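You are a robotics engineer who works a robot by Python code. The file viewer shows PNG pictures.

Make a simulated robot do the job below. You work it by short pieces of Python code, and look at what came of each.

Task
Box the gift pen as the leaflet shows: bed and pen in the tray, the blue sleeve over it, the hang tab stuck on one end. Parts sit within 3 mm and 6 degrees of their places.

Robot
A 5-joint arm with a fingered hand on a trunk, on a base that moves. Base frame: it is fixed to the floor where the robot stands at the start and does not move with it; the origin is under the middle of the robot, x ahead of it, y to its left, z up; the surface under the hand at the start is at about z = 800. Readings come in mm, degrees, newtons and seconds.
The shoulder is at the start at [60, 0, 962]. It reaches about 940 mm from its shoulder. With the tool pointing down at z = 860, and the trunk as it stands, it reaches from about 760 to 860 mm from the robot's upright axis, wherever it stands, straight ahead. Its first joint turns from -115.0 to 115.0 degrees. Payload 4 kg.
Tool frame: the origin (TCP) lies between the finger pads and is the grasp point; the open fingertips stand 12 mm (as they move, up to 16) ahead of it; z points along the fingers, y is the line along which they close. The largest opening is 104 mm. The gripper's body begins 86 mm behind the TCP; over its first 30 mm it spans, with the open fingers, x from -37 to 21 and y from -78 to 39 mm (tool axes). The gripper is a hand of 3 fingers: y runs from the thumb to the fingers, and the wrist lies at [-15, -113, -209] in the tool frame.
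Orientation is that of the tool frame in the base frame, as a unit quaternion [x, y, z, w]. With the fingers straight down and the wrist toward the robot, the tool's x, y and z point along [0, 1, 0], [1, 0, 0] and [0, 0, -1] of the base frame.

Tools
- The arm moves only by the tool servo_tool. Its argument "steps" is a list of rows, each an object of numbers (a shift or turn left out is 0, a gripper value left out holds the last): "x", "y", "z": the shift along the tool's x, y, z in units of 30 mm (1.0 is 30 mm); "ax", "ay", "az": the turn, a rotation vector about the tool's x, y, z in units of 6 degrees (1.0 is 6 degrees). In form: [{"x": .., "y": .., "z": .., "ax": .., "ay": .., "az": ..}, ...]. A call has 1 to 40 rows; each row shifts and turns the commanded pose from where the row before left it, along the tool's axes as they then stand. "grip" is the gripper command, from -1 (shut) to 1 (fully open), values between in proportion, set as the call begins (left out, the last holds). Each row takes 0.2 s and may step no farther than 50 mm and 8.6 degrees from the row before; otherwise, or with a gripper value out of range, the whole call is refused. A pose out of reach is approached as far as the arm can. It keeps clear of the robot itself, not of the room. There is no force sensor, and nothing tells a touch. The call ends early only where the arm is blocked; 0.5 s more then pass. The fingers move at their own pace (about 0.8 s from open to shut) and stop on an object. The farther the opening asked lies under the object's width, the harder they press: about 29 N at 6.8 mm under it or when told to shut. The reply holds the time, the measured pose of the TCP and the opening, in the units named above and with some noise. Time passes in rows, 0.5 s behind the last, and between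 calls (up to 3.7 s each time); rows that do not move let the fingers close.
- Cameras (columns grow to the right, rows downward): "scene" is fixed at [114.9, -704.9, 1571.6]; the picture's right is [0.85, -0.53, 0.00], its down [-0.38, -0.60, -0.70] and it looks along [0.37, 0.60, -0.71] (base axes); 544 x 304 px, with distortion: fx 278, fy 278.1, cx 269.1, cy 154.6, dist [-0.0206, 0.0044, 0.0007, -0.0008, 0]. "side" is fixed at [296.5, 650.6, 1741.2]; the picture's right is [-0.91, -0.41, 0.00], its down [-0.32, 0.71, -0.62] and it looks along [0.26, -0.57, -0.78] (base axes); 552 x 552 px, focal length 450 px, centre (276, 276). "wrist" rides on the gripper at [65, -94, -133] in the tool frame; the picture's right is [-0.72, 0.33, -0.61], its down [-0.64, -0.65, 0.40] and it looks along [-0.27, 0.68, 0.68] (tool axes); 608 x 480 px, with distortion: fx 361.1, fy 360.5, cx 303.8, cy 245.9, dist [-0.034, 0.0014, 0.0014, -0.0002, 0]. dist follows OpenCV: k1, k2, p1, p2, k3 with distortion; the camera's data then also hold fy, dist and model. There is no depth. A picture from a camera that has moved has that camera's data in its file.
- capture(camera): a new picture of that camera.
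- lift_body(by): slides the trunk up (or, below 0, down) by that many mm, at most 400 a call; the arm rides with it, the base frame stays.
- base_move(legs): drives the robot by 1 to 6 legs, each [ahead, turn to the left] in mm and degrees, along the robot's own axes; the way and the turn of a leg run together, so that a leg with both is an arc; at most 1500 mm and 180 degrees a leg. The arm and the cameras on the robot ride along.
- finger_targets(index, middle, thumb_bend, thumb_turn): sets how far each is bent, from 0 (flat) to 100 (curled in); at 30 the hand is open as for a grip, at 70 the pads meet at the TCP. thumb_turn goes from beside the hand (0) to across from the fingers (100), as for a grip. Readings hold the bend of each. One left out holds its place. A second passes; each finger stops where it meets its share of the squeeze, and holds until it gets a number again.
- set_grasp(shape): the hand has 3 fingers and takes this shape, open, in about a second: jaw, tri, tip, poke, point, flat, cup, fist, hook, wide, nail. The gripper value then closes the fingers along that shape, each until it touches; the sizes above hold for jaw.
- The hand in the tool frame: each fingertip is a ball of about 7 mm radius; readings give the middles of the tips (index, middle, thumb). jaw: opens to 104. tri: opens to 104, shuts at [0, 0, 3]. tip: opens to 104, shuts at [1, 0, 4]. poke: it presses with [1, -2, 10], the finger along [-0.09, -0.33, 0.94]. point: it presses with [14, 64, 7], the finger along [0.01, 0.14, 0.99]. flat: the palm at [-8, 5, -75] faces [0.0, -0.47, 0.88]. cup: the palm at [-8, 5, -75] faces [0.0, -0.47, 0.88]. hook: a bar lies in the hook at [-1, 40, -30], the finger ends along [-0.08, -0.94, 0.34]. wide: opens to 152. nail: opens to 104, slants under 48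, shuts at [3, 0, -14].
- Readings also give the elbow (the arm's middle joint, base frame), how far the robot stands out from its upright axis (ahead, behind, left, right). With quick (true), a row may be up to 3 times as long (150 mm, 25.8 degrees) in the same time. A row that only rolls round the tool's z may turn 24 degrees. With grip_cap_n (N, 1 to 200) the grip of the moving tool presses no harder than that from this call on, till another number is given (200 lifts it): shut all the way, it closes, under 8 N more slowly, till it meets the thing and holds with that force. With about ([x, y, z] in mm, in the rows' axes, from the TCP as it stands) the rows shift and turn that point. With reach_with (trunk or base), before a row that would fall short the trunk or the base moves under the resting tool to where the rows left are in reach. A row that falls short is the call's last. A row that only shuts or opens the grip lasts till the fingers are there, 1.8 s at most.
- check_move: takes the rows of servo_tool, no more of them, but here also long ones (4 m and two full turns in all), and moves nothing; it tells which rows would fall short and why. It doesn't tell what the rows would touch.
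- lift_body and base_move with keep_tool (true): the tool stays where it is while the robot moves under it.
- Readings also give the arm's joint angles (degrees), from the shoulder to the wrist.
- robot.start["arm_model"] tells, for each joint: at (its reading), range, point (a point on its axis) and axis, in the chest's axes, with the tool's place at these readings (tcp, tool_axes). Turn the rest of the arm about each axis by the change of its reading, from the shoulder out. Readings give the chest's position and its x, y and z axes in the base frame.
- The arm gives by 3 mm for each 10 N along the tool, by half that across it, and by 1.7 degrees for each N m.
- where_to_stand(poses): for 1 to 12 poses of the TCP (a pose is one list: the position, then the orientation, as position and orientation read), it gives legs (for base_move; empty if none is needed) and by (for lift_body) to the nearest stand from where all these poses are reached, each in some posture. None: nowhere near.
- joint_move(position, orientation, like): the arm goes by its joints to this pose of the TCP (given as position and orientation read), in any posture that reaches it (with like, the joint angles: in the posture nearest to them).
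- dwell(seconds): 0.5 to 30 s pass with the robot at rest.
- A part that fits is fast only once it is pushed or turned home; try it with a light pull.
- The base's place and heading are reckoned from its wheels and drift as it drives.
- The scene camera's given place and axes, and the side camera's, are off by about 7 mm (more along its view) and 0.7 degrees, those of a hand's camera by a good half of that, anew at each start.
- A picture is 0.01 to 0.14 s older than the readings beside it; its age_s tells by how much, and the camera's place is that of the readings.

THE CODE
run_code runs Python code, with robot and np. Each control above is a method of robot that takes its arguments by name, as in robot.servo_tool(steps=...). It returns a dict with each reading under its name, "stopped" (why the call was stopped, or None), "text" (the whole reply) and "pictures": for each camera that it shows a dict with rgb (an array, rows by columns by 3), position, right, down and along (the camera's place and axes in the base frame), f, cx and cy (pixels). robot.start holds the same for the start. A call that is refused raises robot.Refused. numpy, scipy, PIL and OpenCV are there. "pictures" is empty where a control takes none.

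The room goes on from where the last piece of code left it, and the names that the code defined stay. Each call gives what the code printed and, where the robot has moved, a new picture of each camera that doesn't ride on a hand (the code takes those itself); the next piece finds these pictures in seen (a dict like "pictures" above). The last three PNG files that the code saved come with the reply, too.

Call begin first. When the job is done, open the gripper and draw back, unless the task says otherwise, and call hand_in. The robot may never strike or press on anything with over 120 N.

Request:
begin()

```text
The code runs in /workdir/runs/start0.
t: 0.0
position: [566.6, 364.3, 1019.0]
orientation: [0.467, 0.884, 0.0, 0.0]
finger_gap: 103.3
shape: jaw
bend: [30.0, 30.0, 30.0, 97.0]
fingertips: [[5.3, 58.5, 2.8], [-10.4, 59.1, 3.4], [-0.5, -59.2, 1.8]]
joint angles: [-34.4, 20.8, 0.0, 81.3, 0.0, 41.0, 0.0]
elbow: [189.4, 88.4, 1264.9]
trunk travel left (down, up): [-475.0, 515.0]
robot x, y, heading: [0.6, 1.9, 0.1]
stands out: [640.0, 286.0, 413.0, 326.0]
chest position: [0.7, 0.0, 962.0]
chest axes: [[1.0, 0.0, 0.0], [0.0, 1.0, -0.0002], [0.0, 0.0002, 1.0]]
at 0 s; pictures: scene, side
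```

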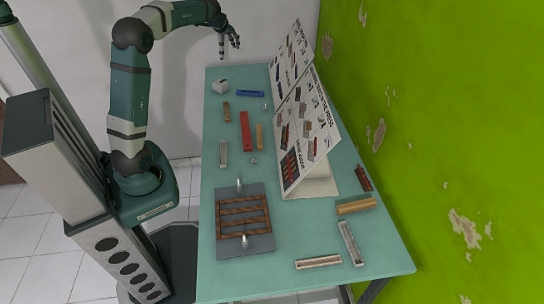

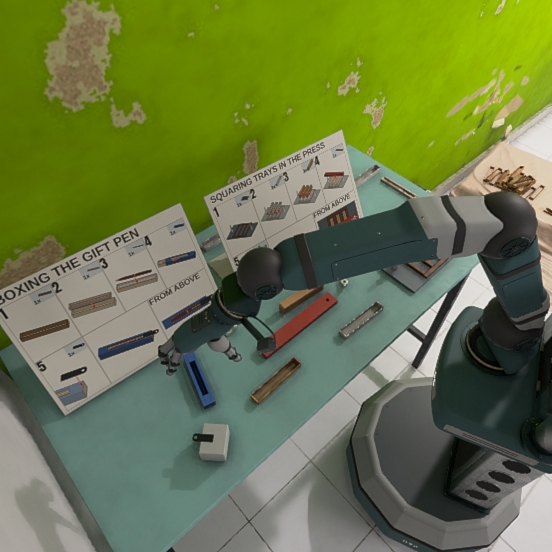

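```python
from PIL import Image
import json
print({k:v for k,v in robot.start.items() if k not in('pictures','text')})
r=robot.capture(camera='wrist')
print(r['text'])
p=r['pictures']['wrist']
print({k:v for k,v in p.items() if k!='rgb'})
Image.fromarray(p['rgb']).resize((1216,960),Image.LANCZOS).save('w.png')
s=robot.start['pictures']['side']
print({k:v for k,v in s.items() if k!='rgb'})
Image.fromarray(s['rgb']).crop((0,190,240,430)).resize((1200,1200),Image.LANCZOS).save('s.png')
Image.fromarray(s['rgb']).crop((160,250,400,490)).resize((1200,1200),Image.LANCZOS).save('s2.png')
```

```text
{'stopped': None, 't': 0.0, 'position': [566.6, 364.3, 1019.0], 'orientation': [0.467, 0.884, 0.0, 0.0], 'finger_gap': 103.3, 'shape': 'jaw', 'bend': [30.0, 30.0, 30.0, 97.0], 'fingertips': [[5.3, 58.5, 2.8], [-10.4, 59.1, 3.4], [-0.5, -59.2, 1.8]], 'joint angles': [-34.4, 20.8, 0.0, 81.3, 0.0, 41.0, 0.0], 'elbow': [189.4, 88.4, 1264.9], 'trunk travel left (down, up)': [-475.0, 515.0], 'robot x, y, heading': [0.6, 1.9, 0.1], 'stands out': [640.0, 286.0, 413.0, 326.0], 'chest position': [0.7, 0.0, 962.0], 'chest axes': [[1.0, 0.0, 0.0], [0.0, 1.0, -0.0002], [0.0, 0.0002, 1.0]], 'arm_model': {'at': [-34.37, 20.77, 0.0, 81.27, 0.0, 40.96, -0.01], 'range': [[-112.0, 112.0], [-18.0, 155.0], [0.0, 0.0], [2.0, 147.0], [0.0, 0.0], [-115.0, 115.0], [-172.0, 172.0]], 'point': [[60.0, -0.1, -99.9], [60.0, -0.2, 0.1], [89.8, 20.2, 95.3], [188.1, 87.5, 304.2], [286.2, 154.5, 317.1], [480.9, 287.7, 266.8], [515.6, 311.4, 210.9]], 'axis': [[0.0, 0.0002, -1.0], [-0.5645, 0.8254, 0.0001], [0.0, 0.0, 0.0], [-0.5645, 0.8254, 0.0001], [0.0, 0.0, 0.0], [-0.5645, 0.8254, 0.0001], [0.4969, 0.3399, -0.7985]], 'slides': [False, False, False, False, False, False, False], 'tcp': [566.0, 364.2, 57.6], 'tool_axes':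 [[-0.5646, 0.8254, 0.0001], [0.8254, 0.5646, 0.0002], [0.0002, 0.0002, -1.0]]}}
taken
{'position': array([ 451.9,  361.9, 1153. ]), 'right': array([ 0.6747, -0.4105,  0.6134]), 'down': array([-0.1783, -0.897 , -0.4043]), 'along': array([ 0.7162,  0.1635, -0.6785]), 'f': 361.1, 'cx': 303.8, 'cy': 245.9, 'fy': 360.5, 'dist': array([-0.034 ,  0.0014,  0.0014, -0.0002,  0.    ]), 'model': 'radial', 'age_s': 0.048}
{'position': array([ 296.5,  650.6, 1741.2]), 'right': array([-0.9106, -0.4132,  0.    ]), 'down': array([-0.3233,  0.7126, -0.6227]), 'along': array([ 0.2573, -0.567 , -0.7825]), 'f': 450.0, 'cx': 276.0, 'cy': 276.0, 'age_s': 0.093}
at 0 s; pictures: w.png, s.png, s2.png
```

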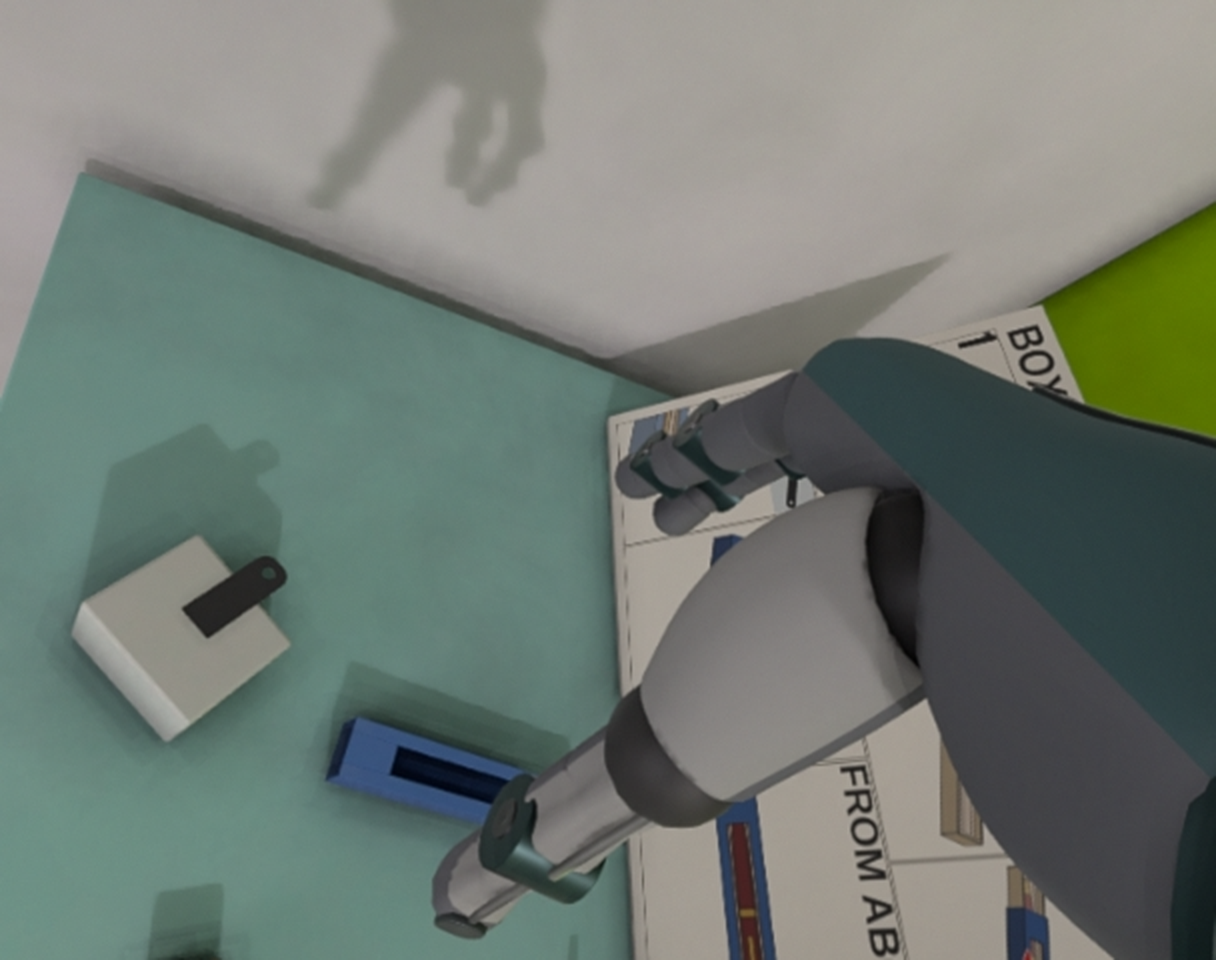

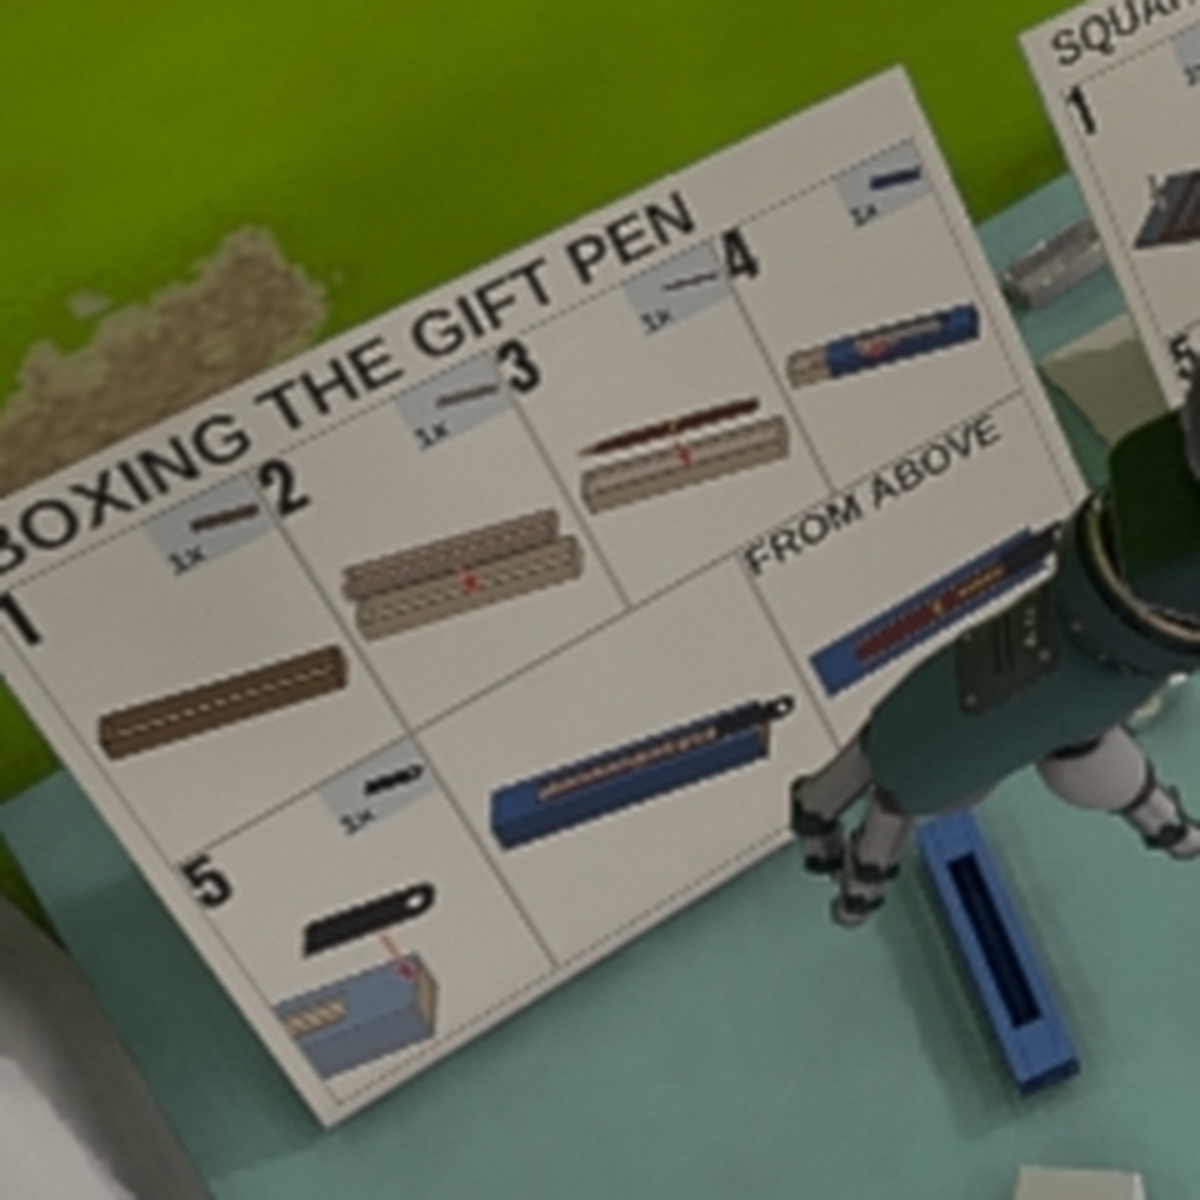

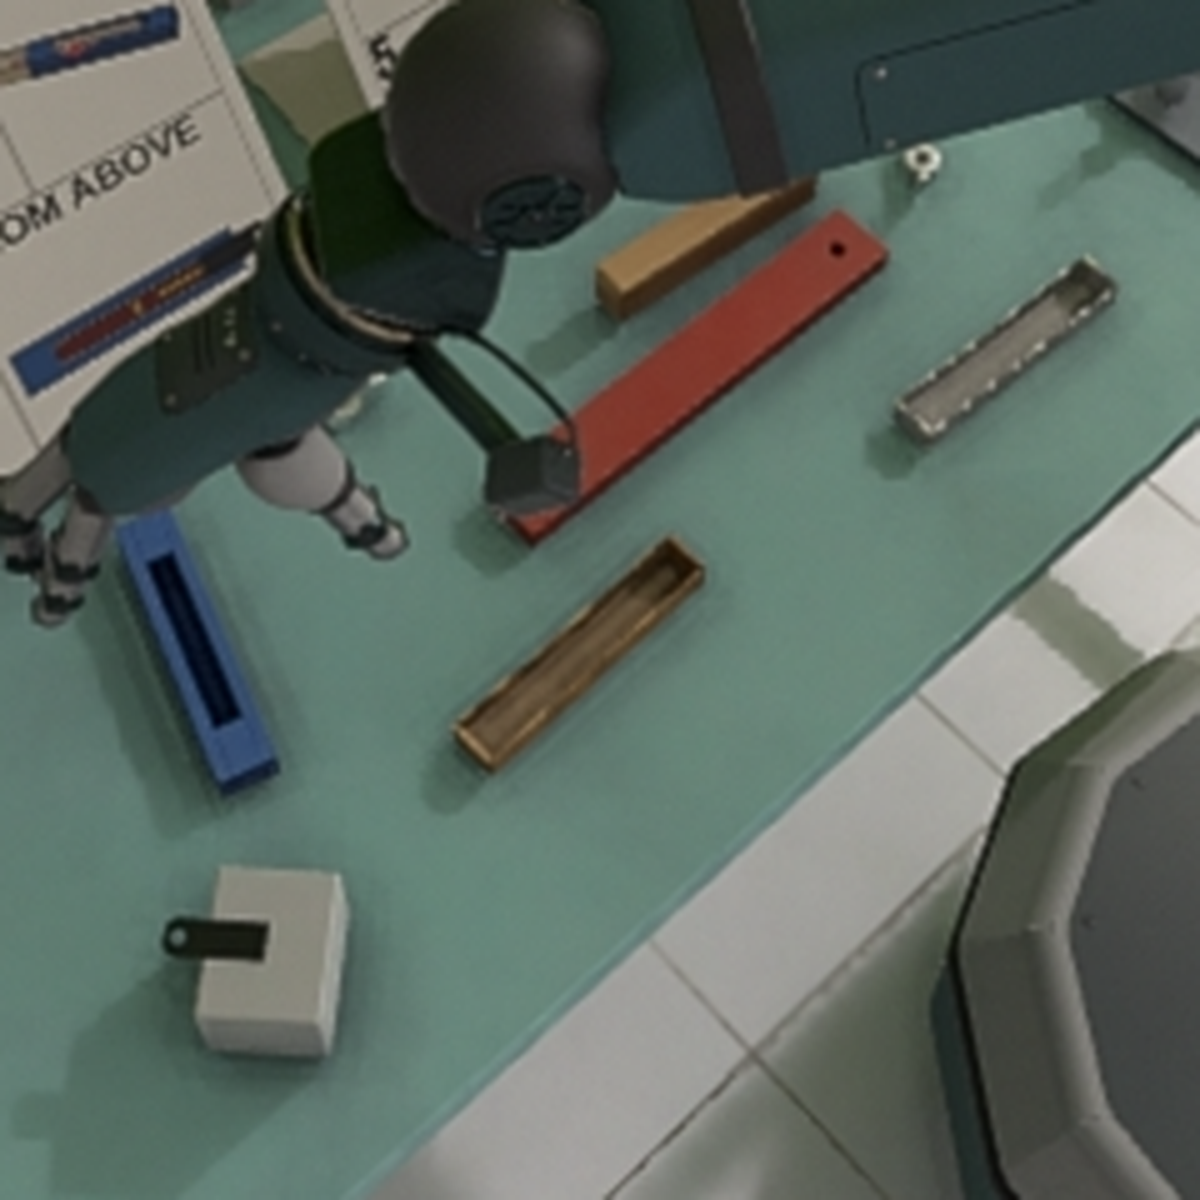

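```python
c=robot.start['pictures']['scene']
Image.fromarray(c['rgb']).crop((190,50,350,190)).resize((1280,1120),Image.LANCZOS).save('c1.png')
Image.fromarray(c['rgb']).crop((190,140,430,304)).resize((1440,984),Image.LANCZOS).save('c2.png')
Image.fromarray(s['rgb']).crop((180,110,460,330)).resize((1400,1100),Image.LANCZOS).save('s.png')
```

```text
at 0 s; pictures: c1.png, c2.png, s.png
```

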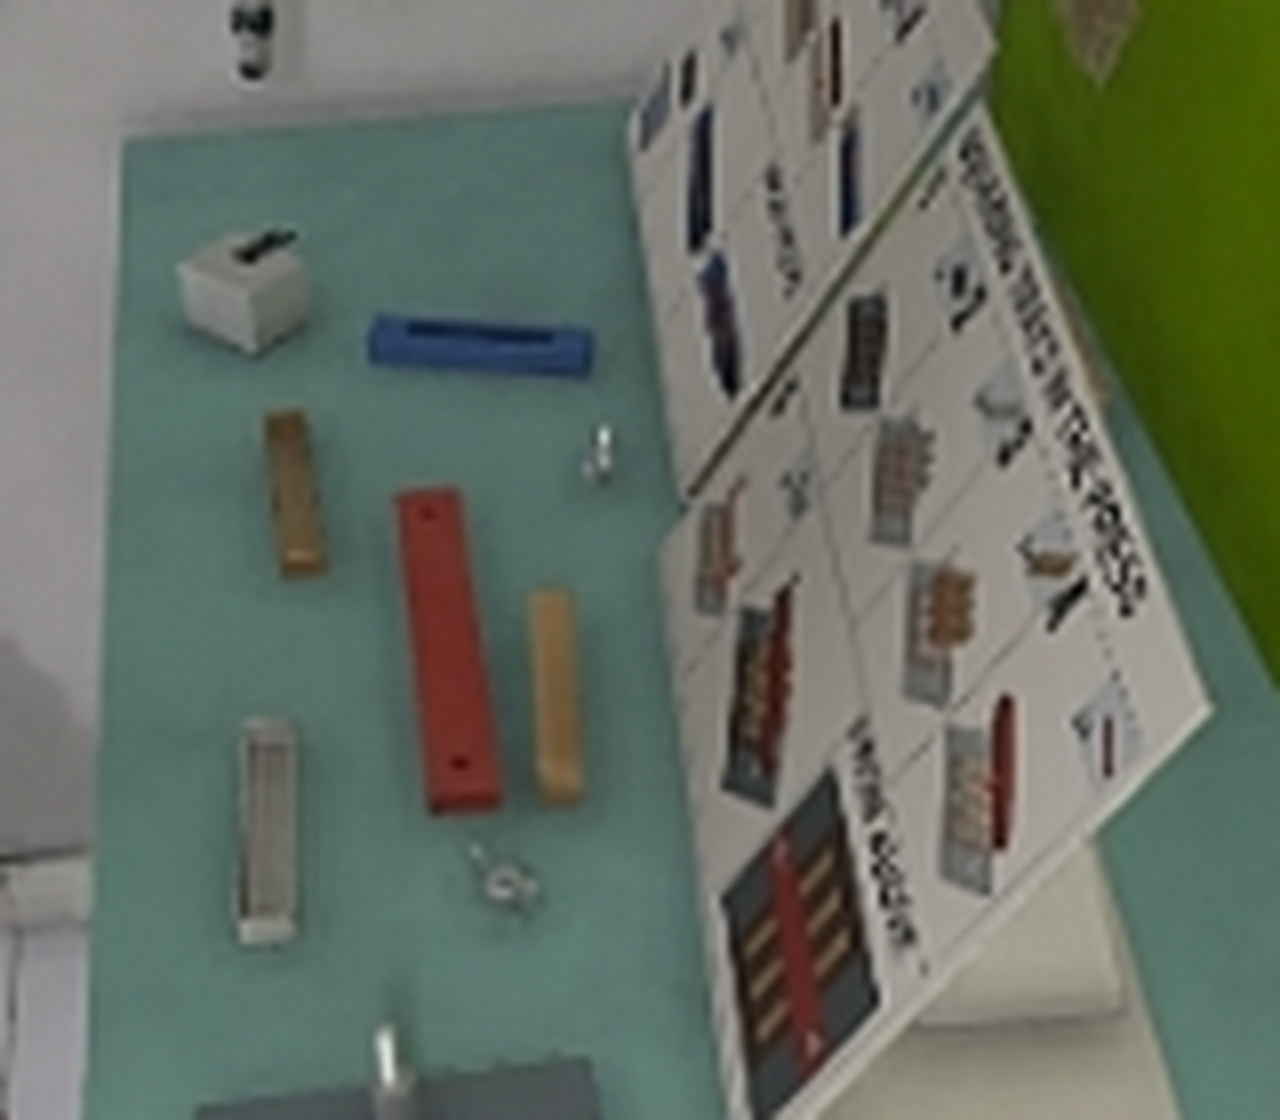

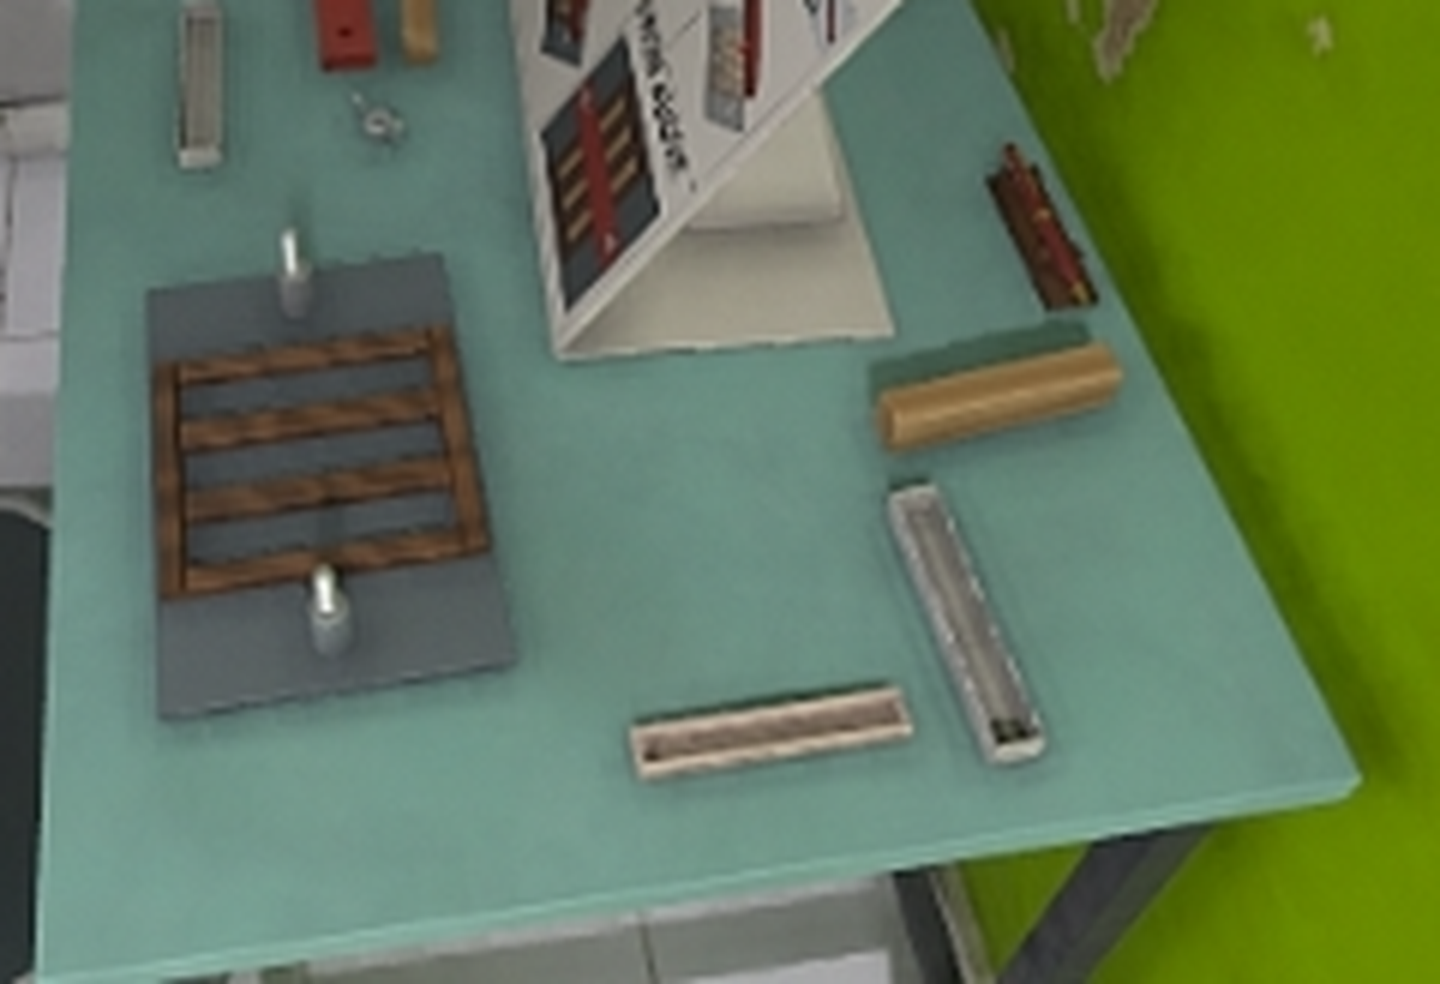

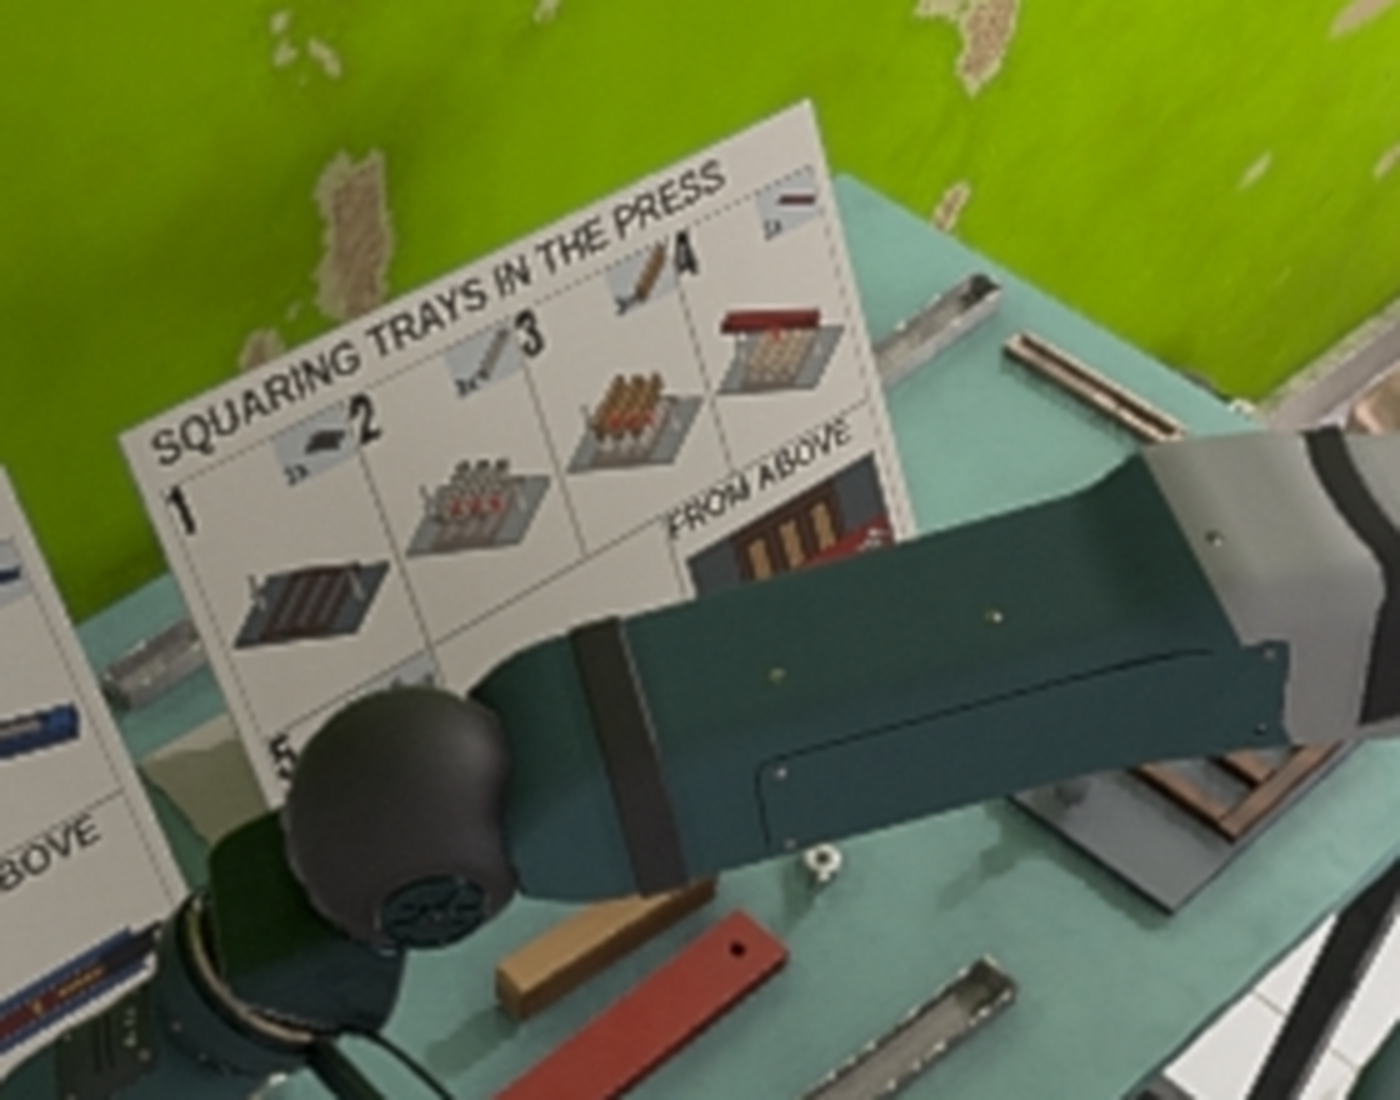

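```python
import cv2
from scipy.spatial.transform import Rotation as Rot
np.set_printoptions(precision=2,suppress=True,linewidth=160)
def camK(c):
    return np.array([[c['f'],0,c['cx']],[0,c.get('fy',c['f']),c['cy']],[0,0,1.]]), np.array(c.get('dist',np.zeros(5)),float)
def camR(c):
    M=np.array([c['right'],c['down'],c['along']],float).T
    U,_,Vt=np.linalg.svd(M); return U@Vt
def ray(c,uv):
    K,D=camK(c)
    n=cv2.undistortPoints(np.array(uv,float).reshape(-1,1,2),K,D).reshape(-1,2)
    d=np.c_[n,np.ones(len(n))]@camR(c).T
    return d/np.linalg.norm(d,axis=1)[:,None]
def onz(c,uv,z):
    d=ray(c,uv); o=np.array(c['position'],float)
    return o+d*((z-o[2])/d[:,2])[:,None]
def proj(c,P):
    K,D=camK(c); Q=(np.array(P,float).reshape(-1,3)-np.array(c['position'],float))@camR(c)
    return cv2.projectPoints(Q,np.zeros(3),np.zeros(3),K,D)[0].reshape(-1,2)
def tri(obs):
    A=np.zeros((3,3));b=np.zeros(3)
    for c,uv in obs:
        d=ray(c,[uv])[0];M=np.eye(3)-np.outer(d,d);A+=M;b+=M@np.array(c['position'],float)
    P=np.linalg.solve(A,b)
    return P,[np.round(proj(c,P)[0]-uv,1) for c,uv in obs]
def ortho(c,x0,x1,y0,y1,z,sc=1.0):
    # picture: right = -y, up = +x
    xs=np.arange(x1,x0,-1/sc); ys=np.arange(y1,y0,-1/sc)
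    X,Y=np.meshgrid(xs,ys,indexing='ij')
    uv=proj(c,np.c_[X.ravel(),Y.ravel(),np.full(X.size,z)]).reshape(X.shape+(2,)).astype(np.float32)
    return cv2.remap(c['rgb'],uv[...,0],uv[...,1],cv2.INTER_CUBIC)
im=ortho(c,-100,1200,-800,800,800,0.8).copy()
for x in range(-100,1200,100):
    cv2.line(im,(0,int((1200-x)*.8)),(im.shape[1],int((1200-x)*.8)),(255,255,0),1); cv2.putText(im,str(x),(0,int((1200-x)*.8)),0,0.5,(255,0,0),1)
for y in range(-800,800,100):
    cv2.line(im,(int((800-y)*.8),0),(int((800-y)*.8),im.shape[0]),(255,255,0),1); cv2.putText(im,str(y),(int((800-y)*.8),15),0,0.5,(255,0,0),1)
Image.fromarray(im).save('o1.png')
im=ortho(s,-100,1200,-800,800,800,0.8).copy()
for x in range(-100,1200,100):
    cv2.line(im,(0,int((1200-x)*.8)),(im.shape[1],int((1200-x)*.8)),(255,255,0),1); cv2.putText(im,str(x),(0,int((1200-x)*.8)),0,0.5,(255,0,0),1)
for y in range(-800,800,100):
    cv2.line(im,(int((800-y)*.8),0),(int((800-y)*.8),im.shape[0]),(255,255,0),1); cv2.putText(im,str(y),(int((800-y)*.8),15),0,0.5,(255,0,0),1)
Image.fromarray(im).save('o2.png')
```

```text
at 0 s; pictures: o1.png, o2.png
```

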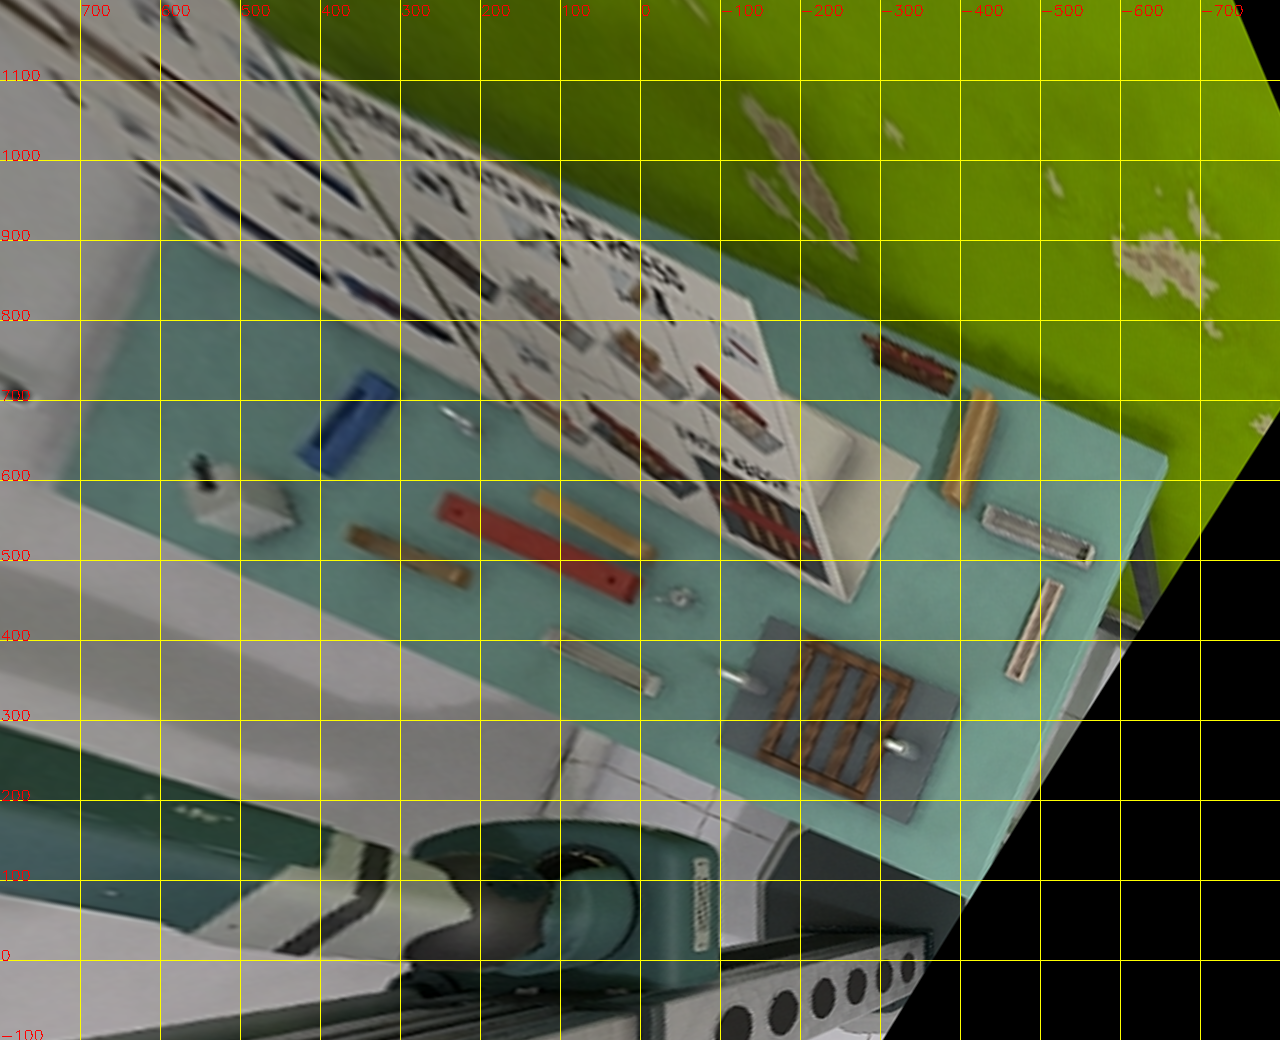

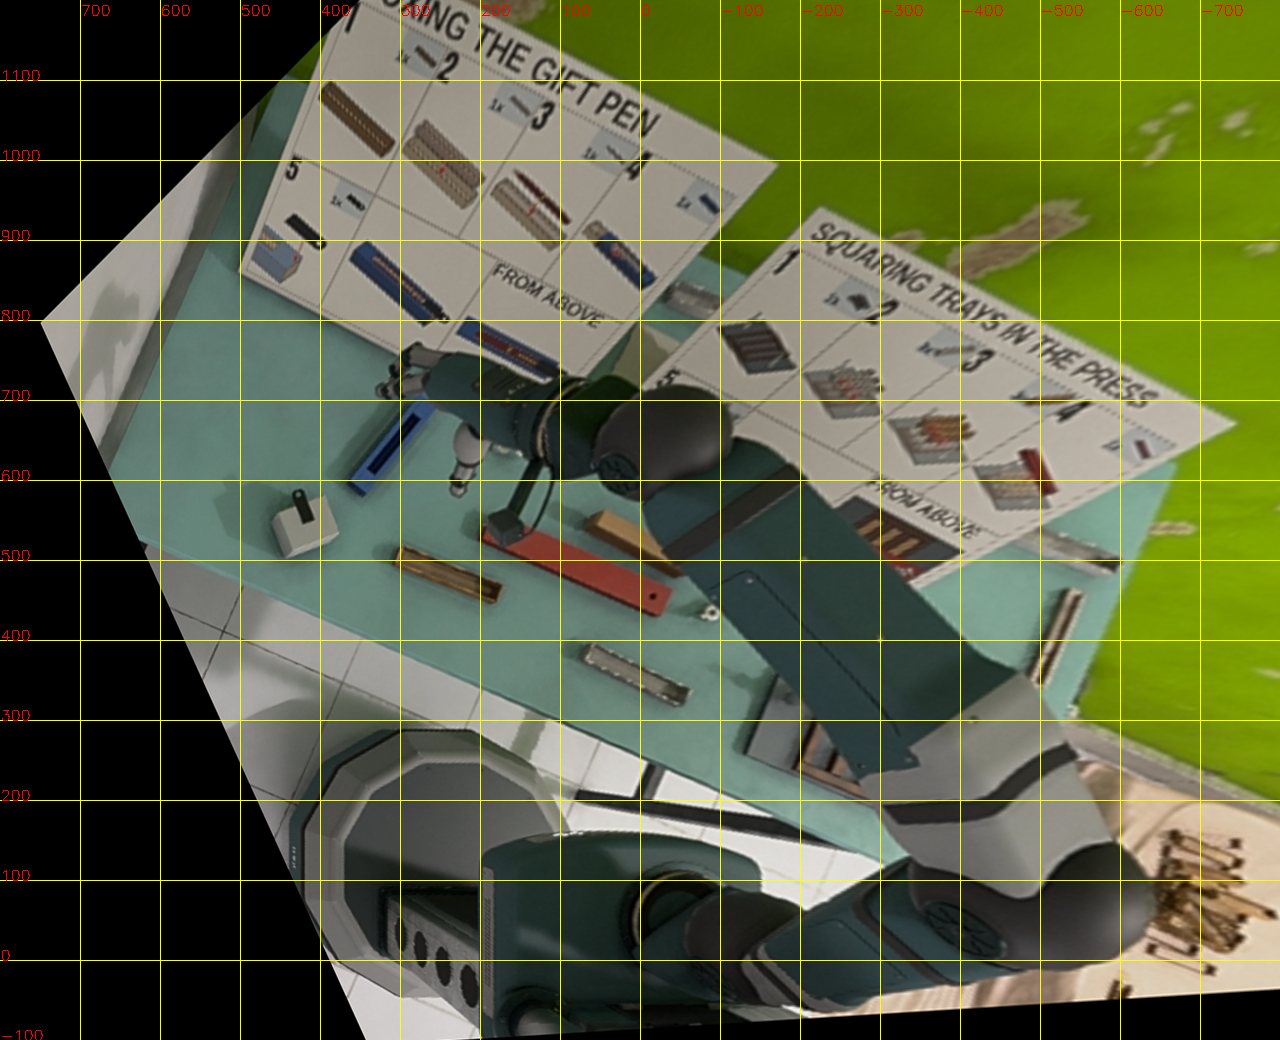

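```python
AM=robot.start['arm_model']
JI=[0,1,3,5,6]
def fk_chest(q5):
    T=np.eye(4)
    for k,j in enumerate(JI):
        a=np.array(AM['axis'][j],float);a/=np.linalg.norm(a);p=np.array(AM['point'][j],float)
        R=Rot.from_rotvec(a*np.radians(q5[k]-AM['at'][j])).as_matrix()
        M=np.eye(4);M[:3,:3]=R;M[:3,3]=p-R@p;T=T@M
    T0=np.eye(4);U,_,Vt=np.linalg.svd(np.array(AM['tool_axes']).T);T0[:3,:3]=U@Vt;T0[:3,3]=AM['tcp']
    return T@T0
T=fk_chest([0,20.77,81.27,40.96,0]);print(T)
print(fk_chest([0,0,0,0,0]))
for nm,a,b,zz in [('red hole near',(190+460/8,50+763/8),(160+838/5,250+249/5),0),('nut',(190+505/8,50+883/8),(160+922/5,250+160/5),0),('tab hole',(190+288/8,50+237/8),(160+178/5,250+937/5),0),('table far right corner',(190+1360/6,140+775/6),(180+845/5,110+173/5),0),('leaflet2 top right',(190+1212/8,50+710/8),(180+808/5,110+99/5),0),('leaflet2 top left',(190+978/8,50+108/8),(180+120/5,110+435/5),0),('leaflet1 top right',(190+995/8,50+45/8),(903/5,190+65/5),0),('leaflet1 bottom left',(190+630/8,50+135/8),(328/5,190+1128/5),0)]:
    print(nm,tri([(c,np.array(a)-.5),(s,np.array(b)-.5)]))
print(robot.check_move(steps=[{'z':5}])['text'])
print(robot.check_move(steps=[{'y':-5}])['text'])
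print(robot.check_move(steps=[{'x':3}])['text'])
```

```text
[[  0.     1.     0.   683.34]
 [  1.    -0.     0.    14.94]
 [  0.     0.    -1.    57.53]
 [  0.     0.     0.     1.  ]]
[[ -0.    -0.8    0.6   95.27]
 [  1.    -0.    -0.    14.84]
 [  0.     0.6    0.8  929.52]
 [  0.     0.     0.     1.  ]]
red hole near (array([454.55,   4.98, 832.27]), [array([-1.2,  0.6]), array([-1.6, -1.2])])
nut (array([435.97, -70.58, 825.64]), [array([-1.3,  0.6]), array([-1.6, -1.2])])
tab hole (array([572.84, 440.52, 864.15]), [array([-1.7,  0.9]), array([-3.7, -3.3])])
table far right corner (array([ 618.16, -656.66,  812.77]), [array([-1.2,  0.7]), array([-0.7, -0.9])])
leaflet2 top right (array([ 565.95, -340.29, 1075.74]), [array([-1.3,  1. ]), array([-1. , -1.3])])
leaflet2 top left (array([ 757.86,   28.05, 1077.27]), [array([-1.1,  1. ]), array([-1.4, -1.9])])
leaflet1 top right (array([ 795.54,   66.44, 1080.49]), [array([-1.6,  1.6]), array([-2.3, -3.1])])
leaflet1 bottom left (array([859.  , 503.43, 821.77]), [array([-1.5,  1.1]), array([-3.5, -3.4])])
every row is in reach
fingertips at the last pose, as now bent (base frame): [[611.0, 402.0, 866.0], [621.0, 389.0, 865.0], [517.0, 331.0, 867.0]]
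every row is in reach
fingertips at the last pose, as now bent (base frame): [[487.0, 317.0, 1016.0], [497.0, 304.0, 1015.0], [394.0, 246.0, 1017.0]]
would fall short: row 1 (row 1: the arm can't take that pose from this posture; short by 58.0 mm and 2.0 degrees; no clear posture reaches the last pose from here; with reach_with the robot looks for a place from which the rows are in reach)
fingertips at the last pose, as now bent (base frame): [[560.0, 476.0, 1016.0], [570.0, 463.0, 1015.0], [467.0, 405.0, 1017.0]]
at 0 s; pictures: scene, side
```

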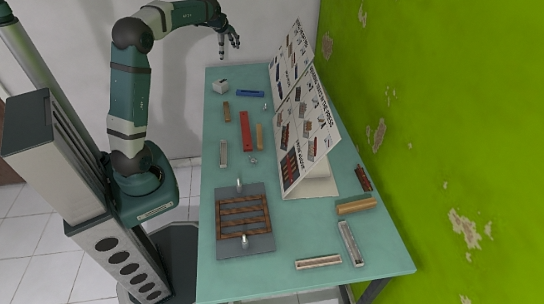

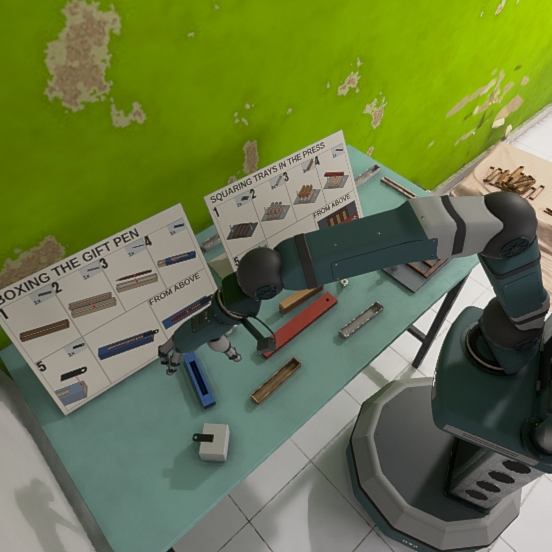

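```python
from scipy.optimize import least_squares
LOG=[];PICS=[]
cur=robot.start
def upd(r):
    global cur
    if 'position' in r and 'joint angles' in r:
        cur=r; LOG.append({k:v for k,v in r.items() if k not in('pictures','text')})
    if r.get('stopped'): print('STOPPED:',r['stopped'])
    return r
def Tof(r):
    T=np.eye(4);T[:3,:3]=Rot.from_quat(r['orientation']).as_matrix();T[:3,3]=r['position'];return T
def Tchest(r=None):
    r=r or cur
    T=np.eye(4);U,_,Vt=np.linalg.svd(np.array(r['chest axes'],float).T);T[:3,:3]=U@Vt;T[:3,3]=r['chest position'];return T
def q5(r=None):
    r=r or cur; return np.array([r['joint angles'][j] for j in JI])
def fk(q,Tc=None): return (Tchest() if Tc is None else Tc)@fk_chest(q)
LO=np.array([-112,-18,2,-115,-172.]);HI=np.array([112,155,147,115,172.])
def ik(P,psi,rho,Tc=None,q0=None):
    Tc=Tchest() if Tc is None else Tc
    Pc=np.linalg.inv(Tc)@np.r_[P,1]
    if q0 is None: q0=[-np.degrees(np.arctan2(Pc[1],Pc[0]-60)),40,80]
    f=lambda x: fk_chest([x[0],x[1],x[2],psi-x[1]-x[2],rho])[:3,3]-Pc[:3]
    o=least_squares(f,np.array(q0[:3],float))
    x=o.x;q=np.array([x[0],x[1],x[2],psi-x[1]-x[2],rho])
    ok=o.cost<0.01 and (q>=LO).all() and (q<=HI).all()
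    return q,ok
def show(r=None):
    r=r or cur; q=q5(r)
    print('t',r['t'],'P',r['position'],'q',q,'psi %.1f'%q[1:4].sum(),'gap',r['finger_gap'],'base',r['robot x, y, heading'],'chest',r['chest position'])
def rows_from(Ts):
    rows=[]
    for A,B in zip(Ts[:-1],Ts[1:]):
        D=np.linalg.inv(A)@B; v=np.degrees(Rot.from_matrix(D[:3,:3]).as_rotvec())/6; t=D[:3,3]/30
        rows.append(dict(x=float(t[0]),y=float(t[1]),z=float(t[2]),ax=float(v[0]),ay=float(v[1]),az=float(v[2])))
    return rows
def cap(name=None,sc=2):
    r=robot.capture(camera='wrist');p=r['pictures']['wrist'];p['read']={k:v for k,v in cur.items() if k not in('pictures','text')};PICS.append(p)
    if name: Image.fromarray(p['rgb']).resize((608*sc,480*sc),Image.LANCZOS).save(name)
    return p
print(fk(q5()),Tof(cur))
r=robot.capture(camera='wrist');print(r.keys())
ims=[]
for sh in ['fist','flat','nail','point']:
    upd(robot.set_grasp(shape=sh));print(sh,cur['bend'],cur['fingertips']);ims.append(cap()['rgb'])
Image.fromarray(np.vstack([np.hstack(ims[:2]),np.hstack(ims[2:])])).save('w.png')
show()
```

```text
[[  -0.56    0.83   -0.    566.3 ]
 [   0.83    0.56   -0.    364.34]
 [   0.     -0.     -1.   1018.88]
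 [   0.      0.      0.      1.  ]] [[  -0.56    0.83    0.    566.6 ]
 [   0.83    0.56    0.    364.3 ]
 [   0.      0.     -1.   1019.  ]
 [   0.      0.      0.      1.  ]]
dict_keys(['stopped', 'text', 'taken', 'pictures'])
fist [95.0, 96.0, 0.0, 34.0] [[5.8, -4.5, -51.0], [-10.3, -7.8, -52.1], [31.4, 32.0, -20.6]]
flat [6.0, 6.0, 73.0, 11.0] [[10.8, 91.1, -18.1], [-11.0, 98.1, -12.2], [40.7, 56.0, -47.5]]
nail [31.0, 92.0, 32.0, 89.0] [[0.8, 56.0, 2.8], [-8.7, -2.9, -45.0], [12.0, -51.6, 3.5]]
point [28.0, 96.0, 100.0, 60.0] [[13.9, 62.5, 0.1], [-10.1, -8.0, -52.6], [18.0, 33.3, -27.7]]
t 5.2 P [566.6, 364.2, 1019.1] q [-34.4  20.8  81.3  40.9   0. ] psi 143.0 gap 0.2 base [0.6, 1.9, 0.1] chest [0.7, 0.0, 962.0]
at 5 s; pictures: scene, side, w.png
```

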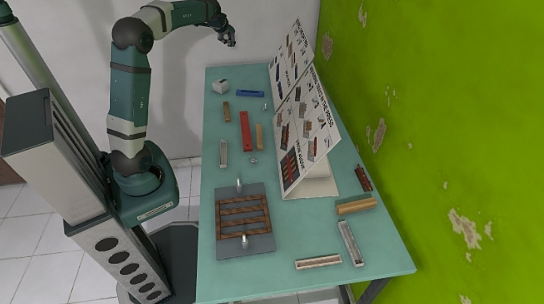

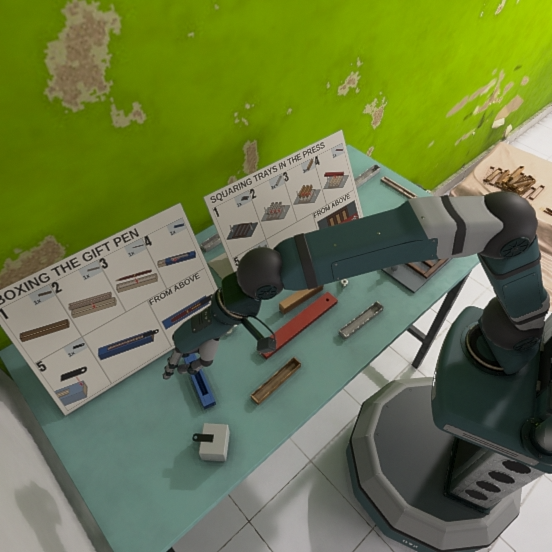

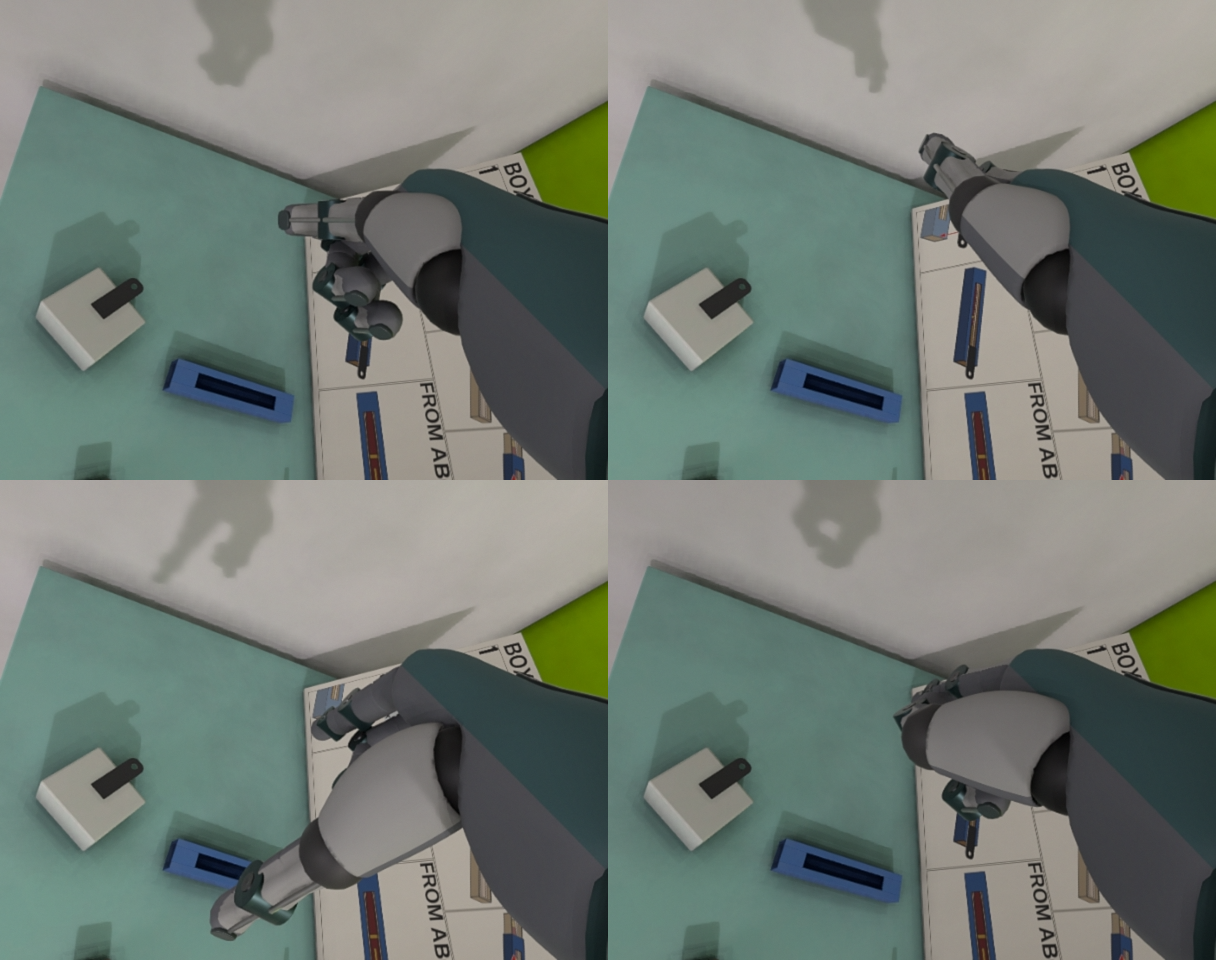

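```python
upd(robot.set_grasp(shape='flat'))
w0=PICS[2]
print(onz(w0,[[43,86],[305,188],[0,200]],805))
print(onz(c,[[190+123/8,50+143/8],[190+38/6,140+980/6],[190+1360/6,140+775/6],[190+560/6,140+358/6],[190+893/6,140+335/6],[190+660/8,50+545/8],[190+690/8,50+495/8]],810))
# camera in tool
Tc_nom=np.eye(4);Tt=Tof(w0['read']);Tw=np.eye(4);Tw[:3,:3]=camR(w0);Tw[:3,3]=w0['position'];TCAM=np.linalg.inv(Tt)@Tw;print(TCAM)
def joints_world(q,Tc=None):
    Tc=Tchest() if Tc is None else Tc
    T=np.eye(4);pts=[]
    for k,j in enumerate(JI):
        a=np.array(AM['axis'][j],float);a/=np.linalg.norm(a);p=np.array(AM['point'][j],float)
        pts.append((Tc@T@np.r_[p,1])[:3])
        R=Rot.from_rotvec(a*np.radians(q[k]-AM['at'][j])).as_matrix()
        M=np.eye(4);M[:3,:3]=R;M[:3,3]=p-R@p;T=T@M
    return pts
print(joints_world(q5()))
```

```text
[[560.87 683.76 805.  ]
 [877.12 536.41 805.  ]
 [499.27 553.57 805.  ]]
[[ 577.66  702.58  810.  ]
 [  78.83 -416.59  810.  ]
 [ 624.58 -658.71  810.  ]
 [ 444.06 -269.92  810.  ]
 [ 611.1  -356.64  810.  ]
 [ 649.88  118.29  810.  ]
 [ 689.18  147.99  810.  ]]
[[  -0.72   -0.64   -0.27   62.75]
 [   0.33   -0.65    0.68  -96.04]
 [  -0.61    0.4     0.68 -134.  ]
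 [   0.      0.      0.      1.  ]]
[array([ 60.7 ,  -0.12, 862.1 ]), array([ 60.7,  -0.2, 962.1]), array([ 188.89,   87.72, 1266.1 ]), array([ 481.55,  288.04, 1228.29]), array([ 516.16,  311.69, 1172.31])]
at 6 s; pictures: scene, side
```

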